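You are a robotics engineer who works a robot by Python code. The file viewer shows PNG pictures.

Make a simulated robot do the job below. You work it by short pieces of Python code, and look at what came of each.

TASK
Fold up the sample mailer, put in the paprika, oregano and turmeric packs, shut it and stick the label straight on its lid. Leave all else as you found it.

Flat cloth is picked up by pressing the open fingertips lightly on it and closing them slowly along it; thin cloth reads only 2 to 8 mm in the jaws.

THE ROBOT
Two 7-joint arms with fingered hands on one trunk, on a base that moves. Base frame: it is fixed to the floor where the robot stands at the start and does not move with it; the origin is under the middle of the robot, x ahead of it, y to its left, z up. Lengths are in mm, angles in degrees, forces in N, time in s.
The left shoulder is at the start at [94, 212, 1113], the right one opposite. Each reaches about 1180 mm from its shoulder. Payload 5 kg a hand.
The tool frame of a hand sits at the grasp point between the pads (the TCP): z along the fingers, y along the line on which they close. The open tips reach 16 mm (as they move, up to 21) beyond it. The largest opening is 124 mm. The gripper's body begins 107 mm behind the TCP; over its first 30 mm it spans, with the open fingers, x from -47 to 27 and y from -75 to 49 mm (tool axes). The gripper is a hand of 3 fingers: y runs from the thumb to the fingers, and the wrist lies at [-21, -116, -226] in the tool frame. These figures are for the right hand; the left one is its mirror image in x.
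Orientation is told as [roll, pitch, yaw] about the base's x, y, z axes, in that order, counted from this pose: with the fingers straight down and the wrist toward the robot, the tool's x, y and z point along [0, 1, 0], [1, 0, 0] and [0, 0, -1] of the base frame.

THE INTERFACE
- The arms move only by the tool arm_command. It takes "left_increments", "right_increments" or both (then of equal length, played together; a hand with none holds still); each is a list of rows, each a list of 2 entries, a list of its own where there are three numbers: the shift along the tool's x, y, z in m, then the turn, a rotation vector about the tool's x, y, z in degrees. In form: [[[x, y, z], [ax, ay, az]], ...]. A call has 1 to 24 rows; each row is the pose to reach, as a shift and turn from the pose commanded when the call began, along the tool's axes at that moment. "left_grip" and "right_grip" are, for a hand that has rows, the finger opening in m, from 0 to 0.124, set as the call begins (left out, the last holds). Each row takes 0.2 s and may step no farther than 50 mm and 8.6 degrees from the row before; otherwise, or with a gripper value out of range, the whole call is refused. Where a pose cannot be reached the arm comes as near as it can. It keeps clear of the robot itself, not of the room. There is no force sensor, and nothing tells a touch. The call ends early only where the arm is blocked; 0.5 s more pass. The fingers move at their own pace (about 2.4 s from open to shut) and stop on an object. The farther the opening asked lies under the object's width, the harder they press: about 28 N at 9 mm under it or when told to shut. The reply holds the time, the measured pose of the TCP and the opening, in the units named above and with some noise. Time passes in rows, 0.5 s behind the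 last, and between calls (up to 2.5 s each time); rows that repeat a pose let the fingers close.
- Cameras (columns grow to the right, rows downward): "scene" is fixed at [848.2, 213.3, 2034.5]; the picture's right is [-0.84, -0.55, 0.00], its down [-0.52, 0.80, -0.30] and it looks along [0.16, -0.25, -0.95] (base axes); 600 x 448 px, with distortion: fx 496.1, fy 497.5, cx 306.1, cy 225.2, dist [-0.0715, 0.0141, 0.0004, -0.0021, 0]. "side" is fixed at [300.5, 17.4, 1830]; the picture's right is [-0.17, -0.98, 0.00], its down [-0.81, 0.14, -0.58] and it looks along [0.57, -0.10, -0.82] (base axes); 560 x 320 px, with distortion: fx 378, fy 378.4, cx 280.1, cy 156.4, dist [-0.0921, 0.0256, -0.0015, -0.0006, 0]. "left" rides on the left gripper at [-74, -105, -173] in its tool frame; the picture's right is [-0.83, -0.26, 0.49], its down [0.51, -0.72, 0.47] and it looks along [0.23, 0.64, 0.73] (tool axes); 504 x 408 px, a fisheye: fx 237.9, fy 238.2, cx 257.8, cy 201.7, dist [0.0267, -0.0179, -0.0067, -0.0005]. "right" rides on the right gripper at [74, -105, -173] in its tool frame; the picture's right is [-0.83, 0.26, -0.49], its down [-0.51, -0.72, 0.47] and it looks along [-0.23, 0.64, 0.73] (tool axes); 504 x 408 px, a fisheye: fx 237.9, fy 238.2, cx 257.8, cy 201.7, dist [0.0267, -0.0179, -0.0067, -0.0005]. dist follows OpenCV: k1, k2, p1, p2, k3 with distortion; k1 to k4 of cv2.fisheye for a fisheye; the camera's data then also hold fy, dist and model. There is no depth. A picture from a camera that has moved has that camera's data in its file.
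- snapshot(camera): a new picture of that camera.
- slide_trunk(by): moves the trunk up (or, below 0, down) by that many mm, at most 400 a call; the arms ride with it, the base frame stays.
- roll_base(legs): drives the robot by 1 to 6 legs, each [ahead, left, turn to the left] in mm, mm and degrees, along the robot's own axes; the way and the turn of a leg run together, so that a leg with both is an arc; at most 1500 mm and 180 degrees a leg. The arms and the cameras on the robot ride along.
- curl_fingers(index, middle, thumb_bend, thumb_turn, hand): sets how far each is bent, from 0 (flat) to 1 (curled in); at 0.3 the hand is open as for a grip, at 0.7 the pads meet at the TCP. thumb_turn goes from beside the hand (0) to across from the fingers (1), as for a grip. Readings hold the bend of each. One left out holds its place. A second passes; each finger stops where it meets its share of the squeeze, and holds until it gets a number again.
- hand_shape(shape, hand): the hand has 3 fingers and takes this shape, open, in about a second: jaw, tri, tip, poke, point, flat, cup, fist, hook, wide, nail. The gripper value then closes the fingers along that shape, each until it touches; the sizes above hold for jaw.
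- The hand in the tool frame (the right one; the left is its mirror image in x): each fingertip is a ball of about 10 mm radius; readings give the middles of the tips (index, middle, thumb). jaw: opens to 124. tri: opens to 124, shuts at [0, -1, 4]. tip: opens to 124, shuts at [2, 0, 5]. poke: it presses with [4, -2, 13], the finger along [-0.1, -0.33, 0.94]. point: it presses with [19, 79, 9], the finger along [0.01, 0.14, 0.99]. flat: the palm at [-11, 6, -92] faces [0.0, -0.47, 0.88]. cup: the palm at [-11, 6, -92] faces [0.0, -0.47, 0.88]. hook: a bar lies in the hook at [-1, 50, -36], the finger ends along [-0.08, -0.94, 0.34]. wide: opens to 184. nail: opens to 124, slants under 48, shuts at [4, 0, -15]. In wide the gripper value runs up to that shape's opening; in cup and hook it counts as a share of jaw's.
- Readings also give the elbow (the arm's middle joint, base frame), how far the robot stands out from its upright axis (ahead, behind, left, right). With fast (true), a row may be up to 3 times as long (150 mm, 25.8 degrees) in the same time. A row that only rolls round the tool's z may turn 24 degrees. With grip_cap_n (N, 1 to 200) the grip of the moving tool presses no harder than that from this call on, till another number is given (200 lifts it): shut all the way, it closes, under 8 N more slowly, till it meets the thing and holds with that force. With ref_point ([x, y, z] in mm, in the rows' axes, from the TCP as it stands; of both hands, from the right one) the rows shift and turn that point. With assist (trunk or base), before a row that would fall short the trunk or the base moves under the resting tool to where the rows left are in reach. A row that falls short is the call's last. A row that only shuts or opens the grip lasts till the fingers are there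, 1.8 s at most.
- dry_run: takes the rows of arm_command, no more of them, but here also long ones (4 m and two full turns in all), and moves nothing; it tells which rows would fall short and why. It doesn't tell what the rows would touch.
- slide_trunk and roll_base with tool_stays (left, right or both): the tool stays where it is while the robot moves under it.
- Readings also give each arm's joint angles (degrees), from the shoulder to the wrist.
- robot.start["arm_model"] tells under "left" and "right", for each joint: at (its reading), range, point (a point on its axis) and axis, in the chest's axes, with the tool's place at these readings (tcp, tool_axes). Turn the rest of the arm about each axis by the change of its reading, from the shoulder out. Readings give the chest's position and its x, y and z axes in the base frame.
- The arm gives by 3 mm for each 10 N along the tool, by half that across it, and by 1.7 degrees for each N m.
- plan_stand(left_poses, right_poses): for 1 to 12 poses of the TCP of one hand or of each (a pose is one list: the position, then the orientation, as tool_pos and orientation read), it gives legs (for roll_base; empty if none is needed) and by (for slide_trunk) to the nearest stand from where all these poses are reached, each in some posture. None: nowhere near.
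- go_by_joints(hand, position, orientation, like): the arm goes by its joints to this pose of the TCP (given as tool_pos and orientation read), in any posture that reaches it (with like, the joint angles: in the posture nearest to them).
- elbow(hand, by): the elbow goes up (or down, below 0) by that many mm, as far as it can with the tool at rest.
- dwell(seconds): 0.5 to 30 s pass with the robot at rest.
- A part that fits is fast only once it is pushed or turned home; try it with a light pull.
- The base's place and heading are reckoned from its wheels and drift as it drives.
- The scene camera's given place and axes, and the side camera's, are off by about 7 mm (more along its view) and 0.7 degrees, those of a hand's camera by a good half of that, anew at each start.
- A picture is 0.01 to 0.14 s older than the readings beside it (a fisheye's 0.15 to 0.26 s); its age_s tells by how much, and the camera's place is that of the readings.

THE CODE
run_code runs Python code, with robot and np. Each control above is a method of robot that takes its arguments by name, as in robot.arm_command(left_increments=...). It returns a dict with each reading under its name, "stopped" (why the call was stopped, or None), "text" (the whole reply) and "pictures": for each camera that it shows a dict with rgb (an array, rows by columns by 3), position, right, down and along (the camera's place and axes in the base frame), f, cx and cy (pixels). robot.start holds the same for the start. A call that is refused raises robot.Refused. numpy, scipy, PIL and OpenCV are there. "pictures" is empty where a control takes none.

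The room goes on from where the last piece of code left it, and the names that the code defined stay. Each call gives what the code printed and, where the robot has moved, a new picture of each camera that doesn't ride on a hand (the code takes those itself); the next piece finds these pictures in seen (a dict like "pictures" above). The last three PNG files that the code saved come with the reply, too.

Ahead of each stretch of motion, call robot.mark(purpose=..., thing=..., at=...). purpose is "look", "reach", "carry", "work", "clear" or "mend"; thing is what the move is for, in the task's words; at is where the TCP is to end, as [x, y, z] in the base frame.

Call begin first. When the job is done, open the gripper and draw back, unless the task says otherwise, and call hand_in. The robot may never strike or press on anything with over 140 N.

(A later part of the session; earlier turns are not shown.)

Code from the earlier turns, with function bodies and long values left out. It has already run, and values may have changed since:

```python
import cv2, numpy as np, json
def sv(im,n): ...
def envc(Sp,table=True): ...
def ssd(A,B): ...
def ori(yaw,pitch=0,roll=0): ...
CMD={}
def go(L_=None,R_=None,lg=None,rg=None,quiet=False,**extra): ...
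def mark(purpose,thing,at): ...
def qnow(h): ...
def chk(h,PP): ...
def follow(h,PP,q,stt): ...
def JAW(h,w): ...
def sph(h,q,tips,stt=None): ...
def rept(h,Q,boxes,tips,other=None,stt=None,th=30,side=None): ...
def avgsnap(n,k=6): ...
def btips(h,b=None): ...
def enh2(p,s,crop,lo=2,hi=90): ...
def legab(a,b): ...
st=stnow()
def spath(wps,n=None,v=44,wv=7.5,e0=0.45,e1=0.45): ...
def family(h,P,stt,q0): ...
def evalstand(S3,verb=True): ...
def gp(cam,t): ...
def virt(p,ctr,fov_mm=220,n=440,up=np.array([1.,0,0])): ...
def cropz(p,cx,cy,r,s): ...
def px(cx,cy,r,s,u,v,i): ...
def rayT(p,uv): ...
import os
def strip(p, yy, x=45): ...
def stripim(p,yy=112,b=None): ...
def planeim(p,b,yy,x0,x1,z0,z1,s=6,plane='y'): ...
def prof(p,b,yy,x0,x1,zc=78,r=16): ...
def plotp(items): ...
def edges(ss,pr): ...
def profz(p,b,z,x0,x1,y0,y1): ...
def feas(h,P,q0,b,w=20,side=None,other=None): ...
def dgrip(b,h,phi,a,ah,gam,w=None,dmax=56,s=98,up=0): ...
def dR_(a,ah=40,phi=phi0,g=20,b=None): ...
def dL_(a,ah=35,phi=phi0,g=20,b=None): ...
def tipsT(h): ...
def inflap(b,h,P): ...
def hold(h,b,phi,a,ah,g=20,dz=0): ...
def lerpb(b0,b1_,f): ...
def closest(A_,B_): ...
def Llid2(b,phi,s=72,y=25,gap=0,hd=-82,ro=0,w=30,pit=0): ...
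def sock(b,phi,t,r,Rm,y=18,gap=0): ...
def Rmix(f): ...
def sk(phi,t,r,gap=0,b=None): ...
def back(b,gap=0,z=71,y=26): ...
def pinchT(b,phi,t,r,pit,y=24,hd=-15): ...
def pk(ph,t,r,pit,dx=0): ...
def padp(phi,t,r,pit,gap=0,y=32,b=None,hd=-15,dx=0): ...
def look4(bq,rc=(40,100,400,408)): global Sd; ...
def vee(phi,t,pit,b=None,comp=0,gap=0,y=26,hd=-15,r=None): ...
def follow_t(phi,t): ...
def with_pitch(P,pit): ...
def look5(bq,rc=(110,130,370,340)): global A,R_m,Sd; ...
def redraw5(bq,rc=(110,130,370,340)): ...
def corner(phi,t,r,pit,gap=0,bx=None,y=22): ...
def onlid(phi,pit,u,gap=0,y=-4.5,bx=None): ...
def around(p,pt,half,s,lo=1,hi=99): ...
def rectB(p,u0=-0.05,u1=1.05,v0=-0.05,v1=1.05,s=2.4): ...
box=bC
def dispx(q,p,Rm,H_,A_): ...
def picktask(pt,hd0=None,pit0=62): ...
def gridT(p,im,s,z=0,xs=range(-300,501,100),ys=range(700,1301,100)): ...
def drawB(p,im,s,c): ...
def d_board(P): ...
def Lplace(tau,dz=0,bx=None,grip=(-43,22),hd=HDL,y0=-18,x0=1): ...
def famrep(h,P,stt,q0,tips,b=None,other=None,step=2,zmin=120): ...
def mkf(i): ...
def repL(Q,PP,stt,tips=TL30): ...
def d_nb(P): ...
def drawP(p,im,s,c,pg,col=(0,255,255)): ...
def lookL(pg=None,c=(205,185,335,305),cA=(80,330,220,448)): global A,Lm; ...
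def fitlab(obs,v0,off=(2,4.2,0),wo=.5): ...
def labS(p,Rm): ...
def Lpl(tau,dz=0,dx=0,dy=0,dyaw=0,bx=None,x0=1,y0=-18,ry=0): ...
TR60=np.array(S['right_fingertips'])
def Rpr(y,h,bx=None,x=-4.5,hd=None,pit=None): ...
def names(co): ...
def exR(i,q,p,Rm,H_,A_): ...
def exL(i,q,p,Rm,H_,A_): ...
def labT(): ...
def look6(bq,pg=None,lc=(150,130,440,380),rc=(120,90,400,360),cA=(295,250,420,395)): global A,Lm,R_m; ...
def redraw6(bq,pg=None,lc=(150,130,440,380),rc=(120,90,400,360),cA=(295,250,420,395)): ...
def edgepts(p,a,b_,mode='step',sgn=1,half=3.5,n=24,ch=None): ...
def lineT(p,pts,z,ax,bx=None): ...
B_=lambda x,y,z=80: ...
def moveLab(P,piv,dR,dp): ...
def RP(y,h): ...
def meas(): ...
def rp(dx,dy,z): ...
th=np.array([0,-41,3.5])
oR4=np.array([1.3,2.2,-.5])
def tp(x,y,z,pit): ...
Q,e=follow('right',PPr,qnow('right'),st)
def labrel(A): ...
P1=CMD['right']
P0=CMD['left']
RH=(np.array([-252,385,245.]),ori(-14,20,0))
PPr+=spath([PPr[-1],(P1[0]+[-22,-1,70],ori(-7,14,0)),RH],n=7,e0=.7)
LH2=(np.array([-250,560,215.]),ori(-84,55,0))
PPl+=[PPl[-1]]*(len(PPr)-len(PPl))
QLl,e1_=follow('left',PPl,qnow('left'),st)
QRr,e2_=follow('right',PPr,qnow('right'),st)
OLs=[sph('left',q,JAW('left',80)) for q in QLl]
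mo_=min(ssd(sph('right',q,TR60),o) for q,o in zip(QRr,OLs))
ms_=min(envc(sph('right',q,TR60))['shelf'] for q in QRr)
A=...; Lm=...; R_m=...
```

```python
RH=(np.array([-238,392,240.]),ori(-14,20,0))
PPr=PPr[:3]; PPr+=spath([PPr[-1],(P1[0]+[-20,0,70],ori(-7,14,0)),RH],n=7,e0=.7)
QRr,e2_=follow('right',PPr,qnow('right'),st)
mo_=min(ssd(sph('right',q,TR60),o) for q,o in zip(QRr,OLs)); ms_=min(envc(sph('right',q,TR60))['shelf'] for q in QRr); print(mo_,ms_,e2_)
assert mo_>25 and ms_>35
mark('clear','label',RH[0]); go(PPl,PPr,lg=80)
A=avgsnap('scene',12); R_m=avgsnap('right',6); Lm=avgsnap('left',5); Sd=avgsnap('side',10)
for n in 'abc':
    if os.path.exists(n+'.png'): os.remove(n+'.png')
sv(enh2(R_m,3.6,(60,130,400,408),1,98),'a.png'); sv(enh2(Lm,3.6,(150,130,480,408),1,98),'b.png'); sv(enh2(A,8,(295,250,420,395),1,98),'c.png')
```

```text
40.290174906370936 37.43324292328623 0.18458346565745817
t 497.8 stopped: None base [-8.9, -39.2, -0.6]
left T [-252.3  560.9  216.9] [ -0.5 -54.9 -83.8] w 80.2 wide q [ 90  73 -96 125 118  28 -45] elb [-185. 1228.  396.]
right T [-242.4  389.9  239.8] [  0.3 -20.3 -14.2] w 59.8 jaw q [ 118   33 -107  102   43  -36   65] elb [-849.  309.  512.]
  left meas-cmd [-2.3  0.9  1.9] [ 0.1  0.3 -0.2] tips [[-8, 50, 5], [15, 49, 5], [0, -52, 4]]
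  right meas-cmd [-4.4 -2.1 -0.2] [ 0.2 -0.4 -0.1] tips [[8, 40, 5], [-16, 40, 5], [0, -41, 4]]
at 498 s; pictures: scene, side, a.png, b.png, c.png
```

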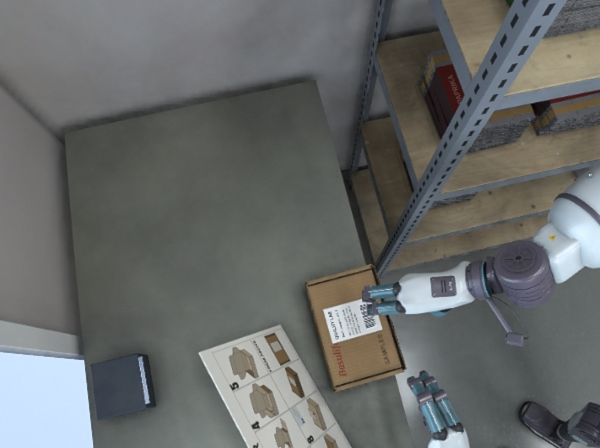

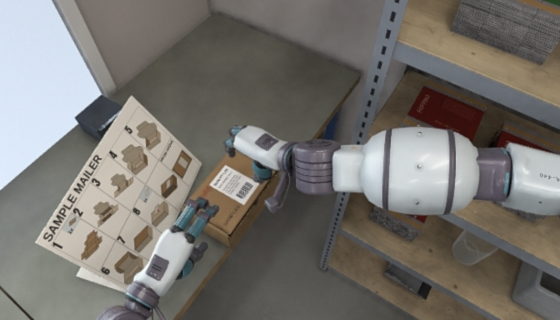

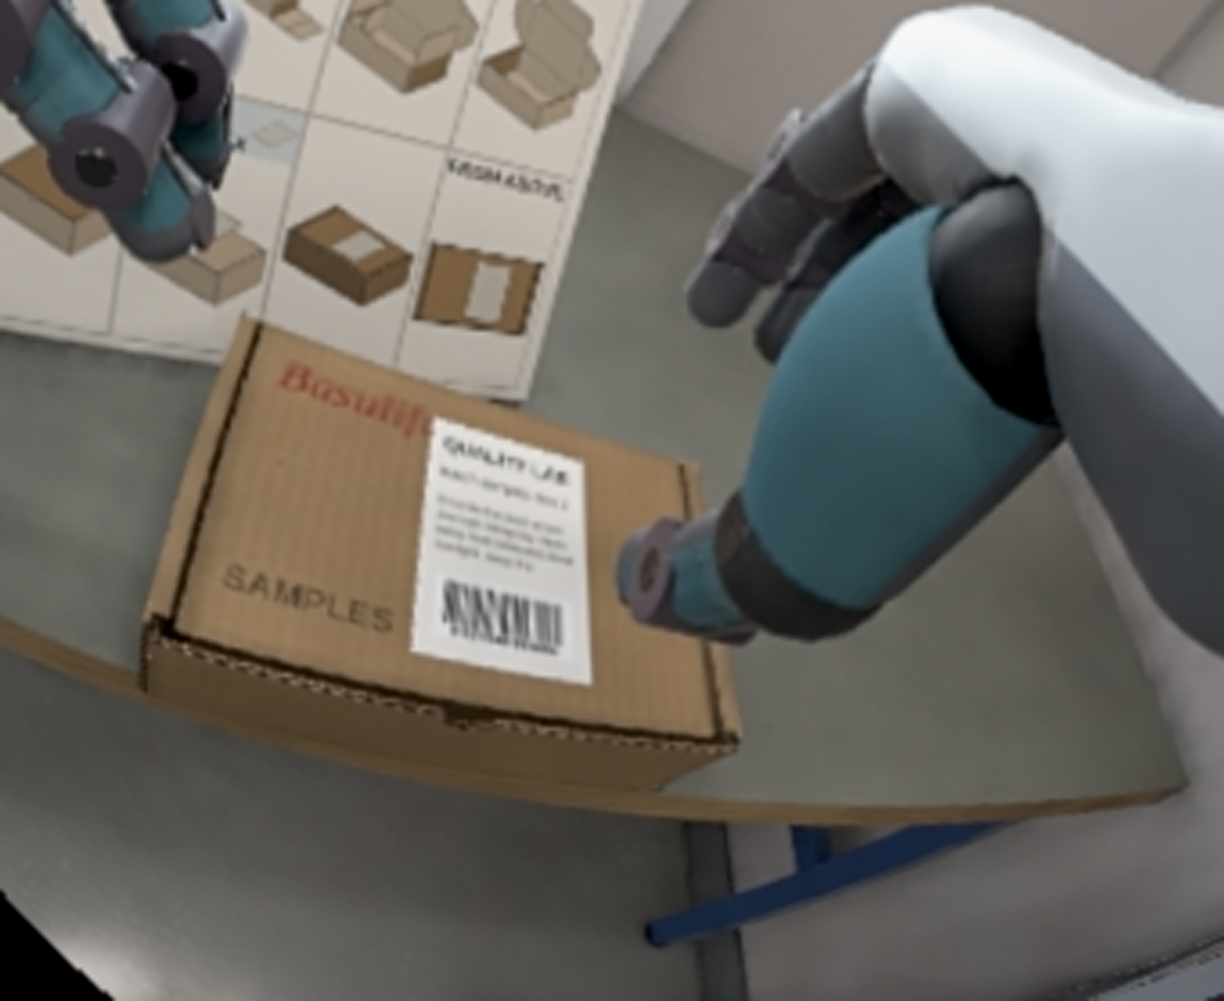

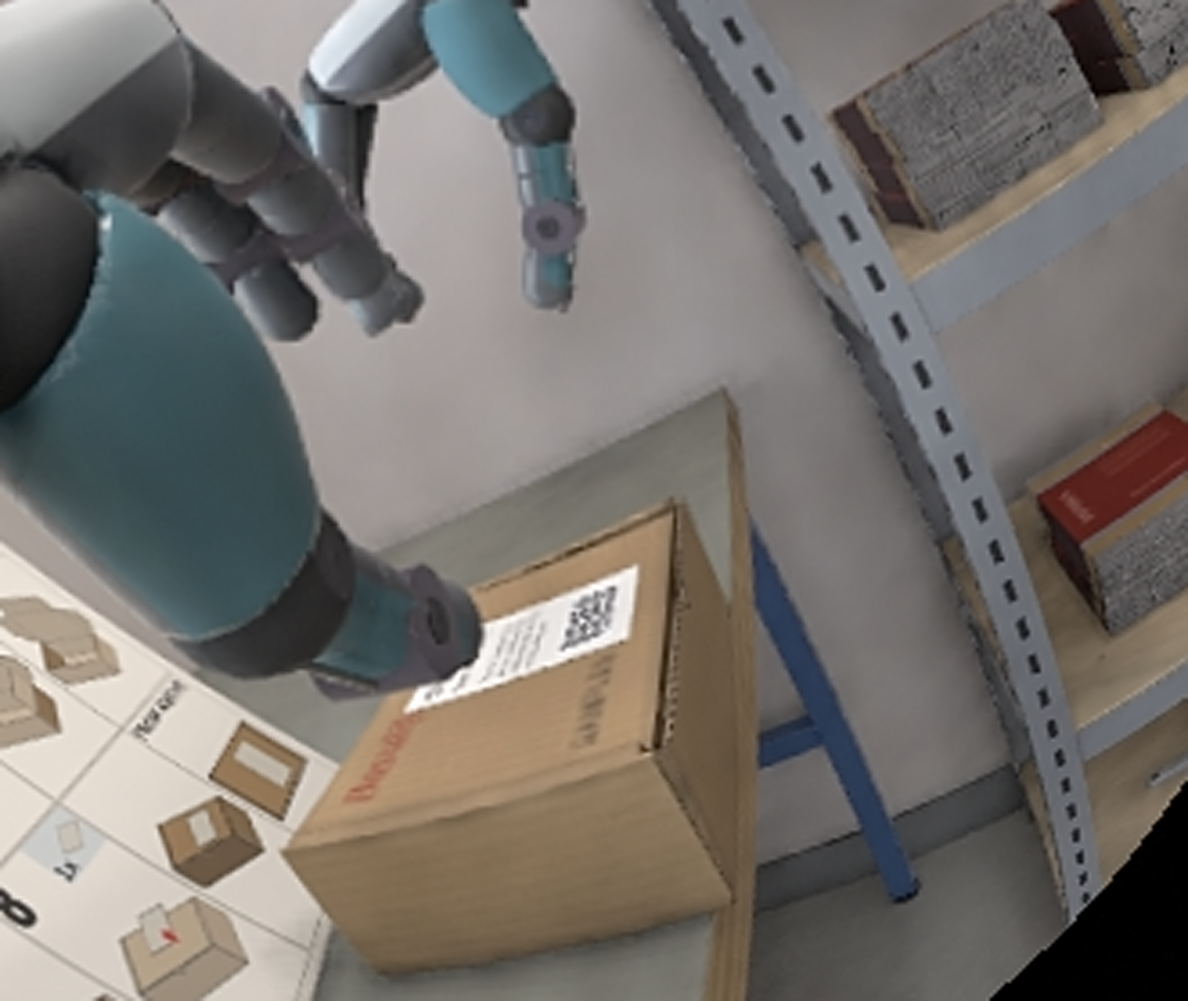

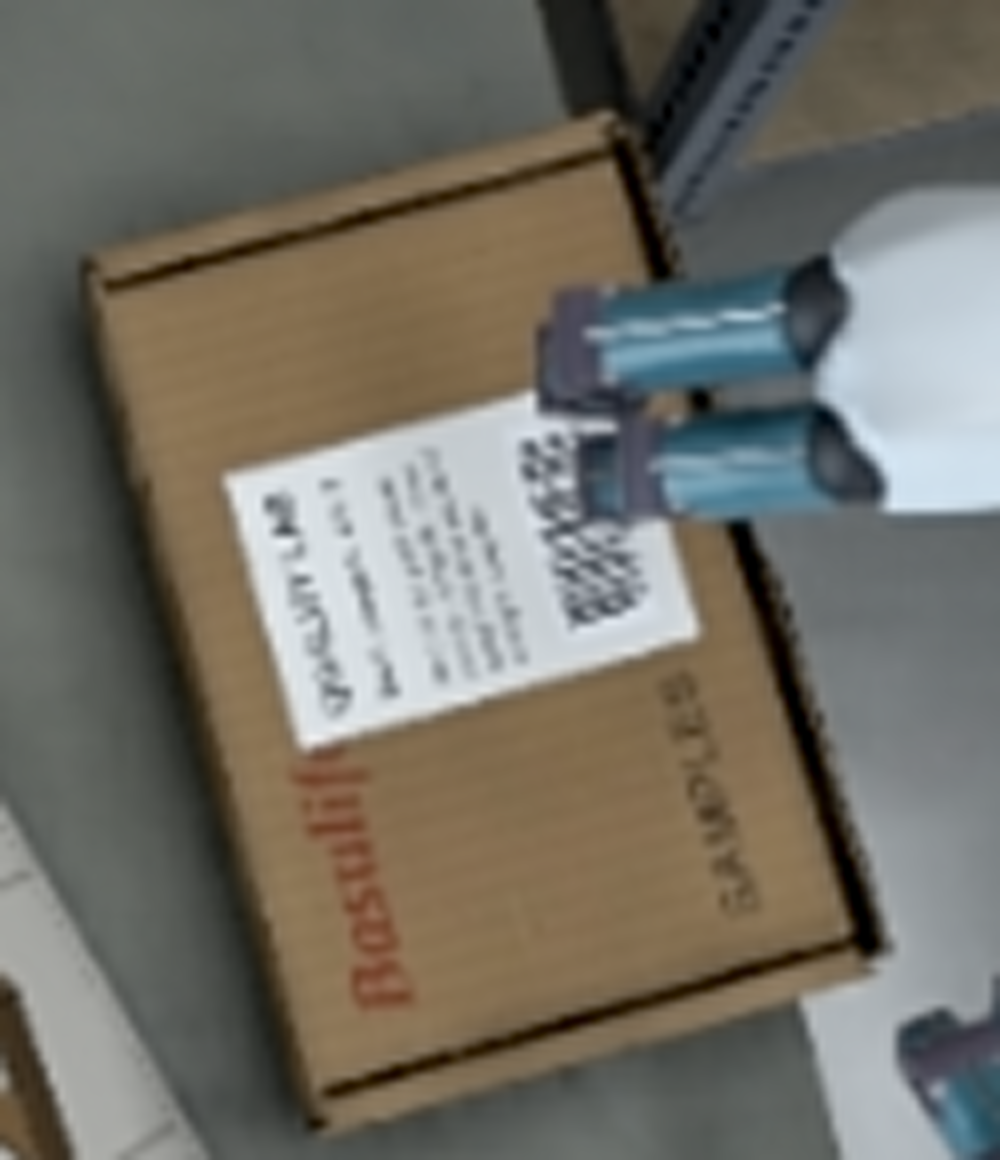

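```python
from PIL import Image
outs={}
for c in ["scene","side","right"]:
    r=robot.snapshot(camera=c)
    p=r["pictures"][c]
    outs[c]=p
    im=Image.fromarray(np.asarray(p["rgb"]).astype(np.uint8))
    im=im.resize((im.width*2,im.height*2),Image.LANCZOS)
    im.save(f"final_{c}.png")
print(r["text"][:1500])
```

```text
taken
at 498 s; pictures: final_scene.png, final_side.png, final_right.png
```

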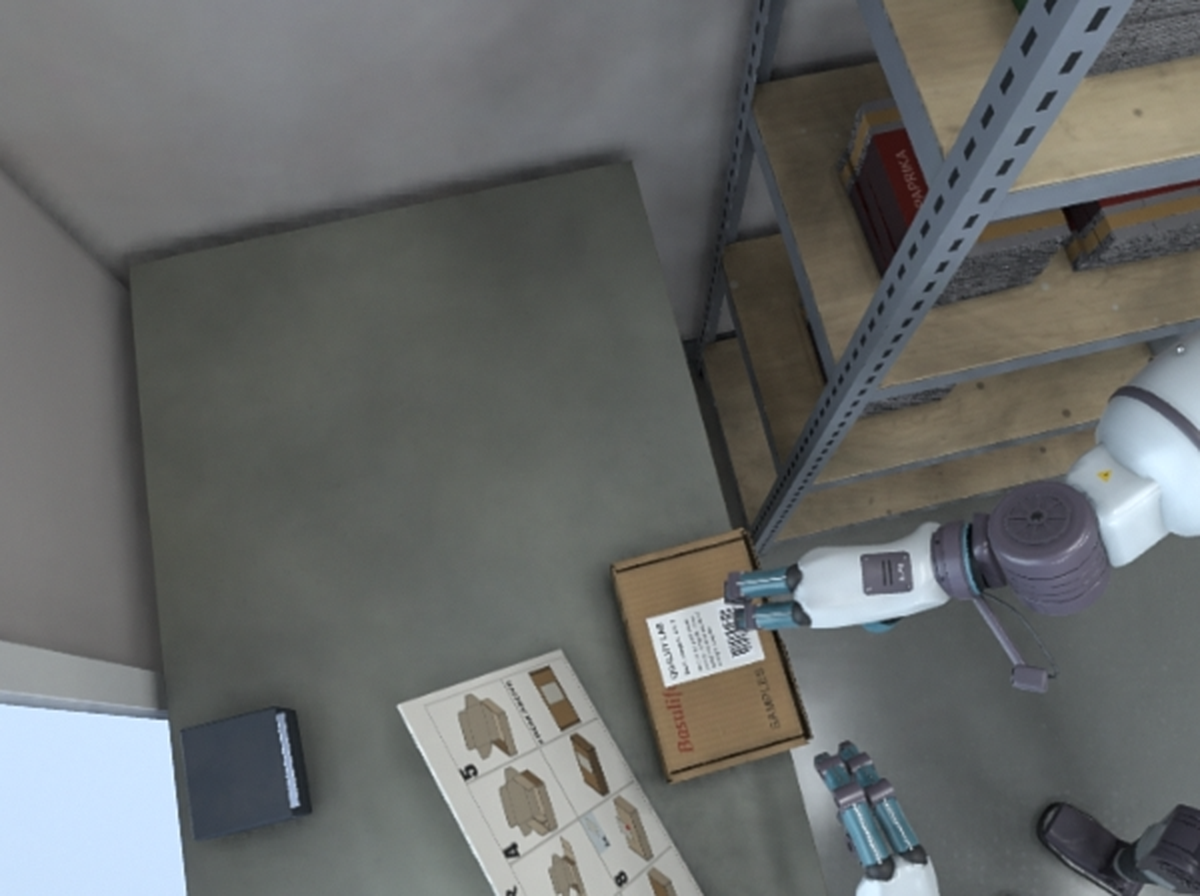

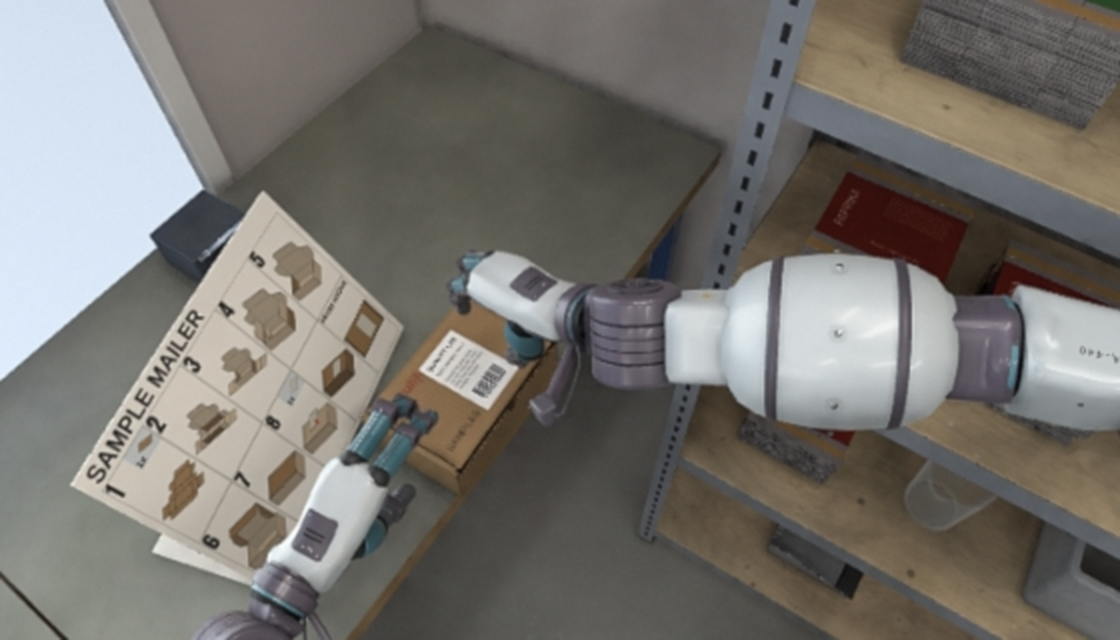

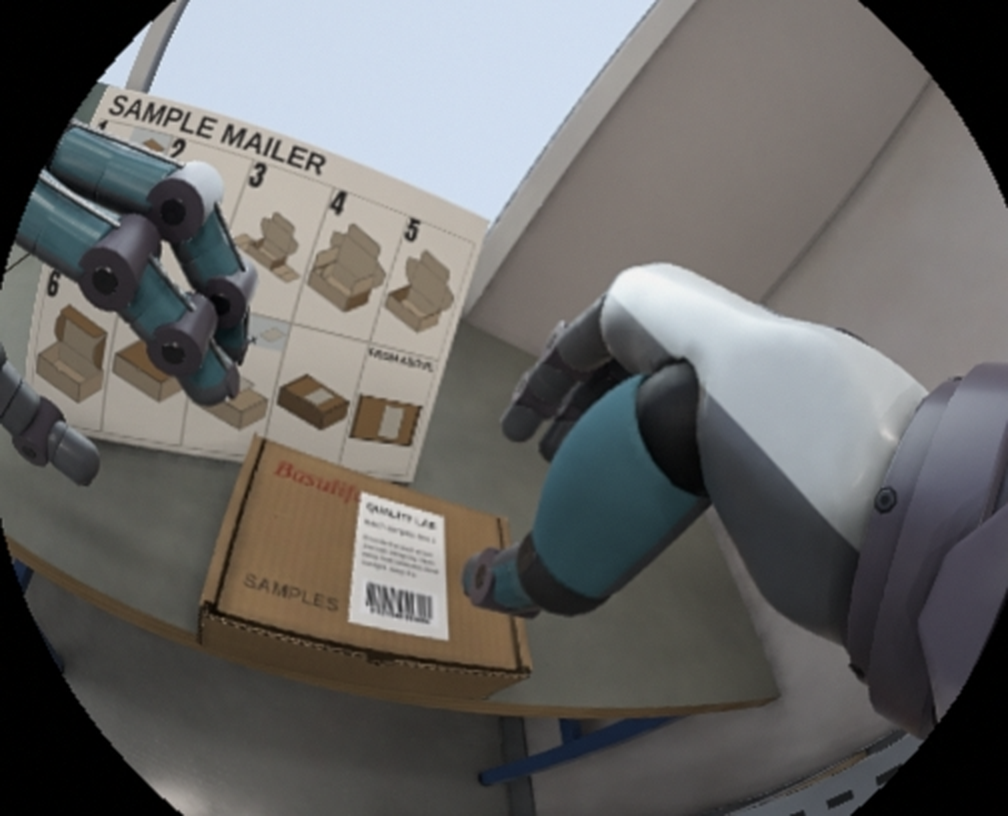

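Request:
hand_in()

```text
Handed in.
```

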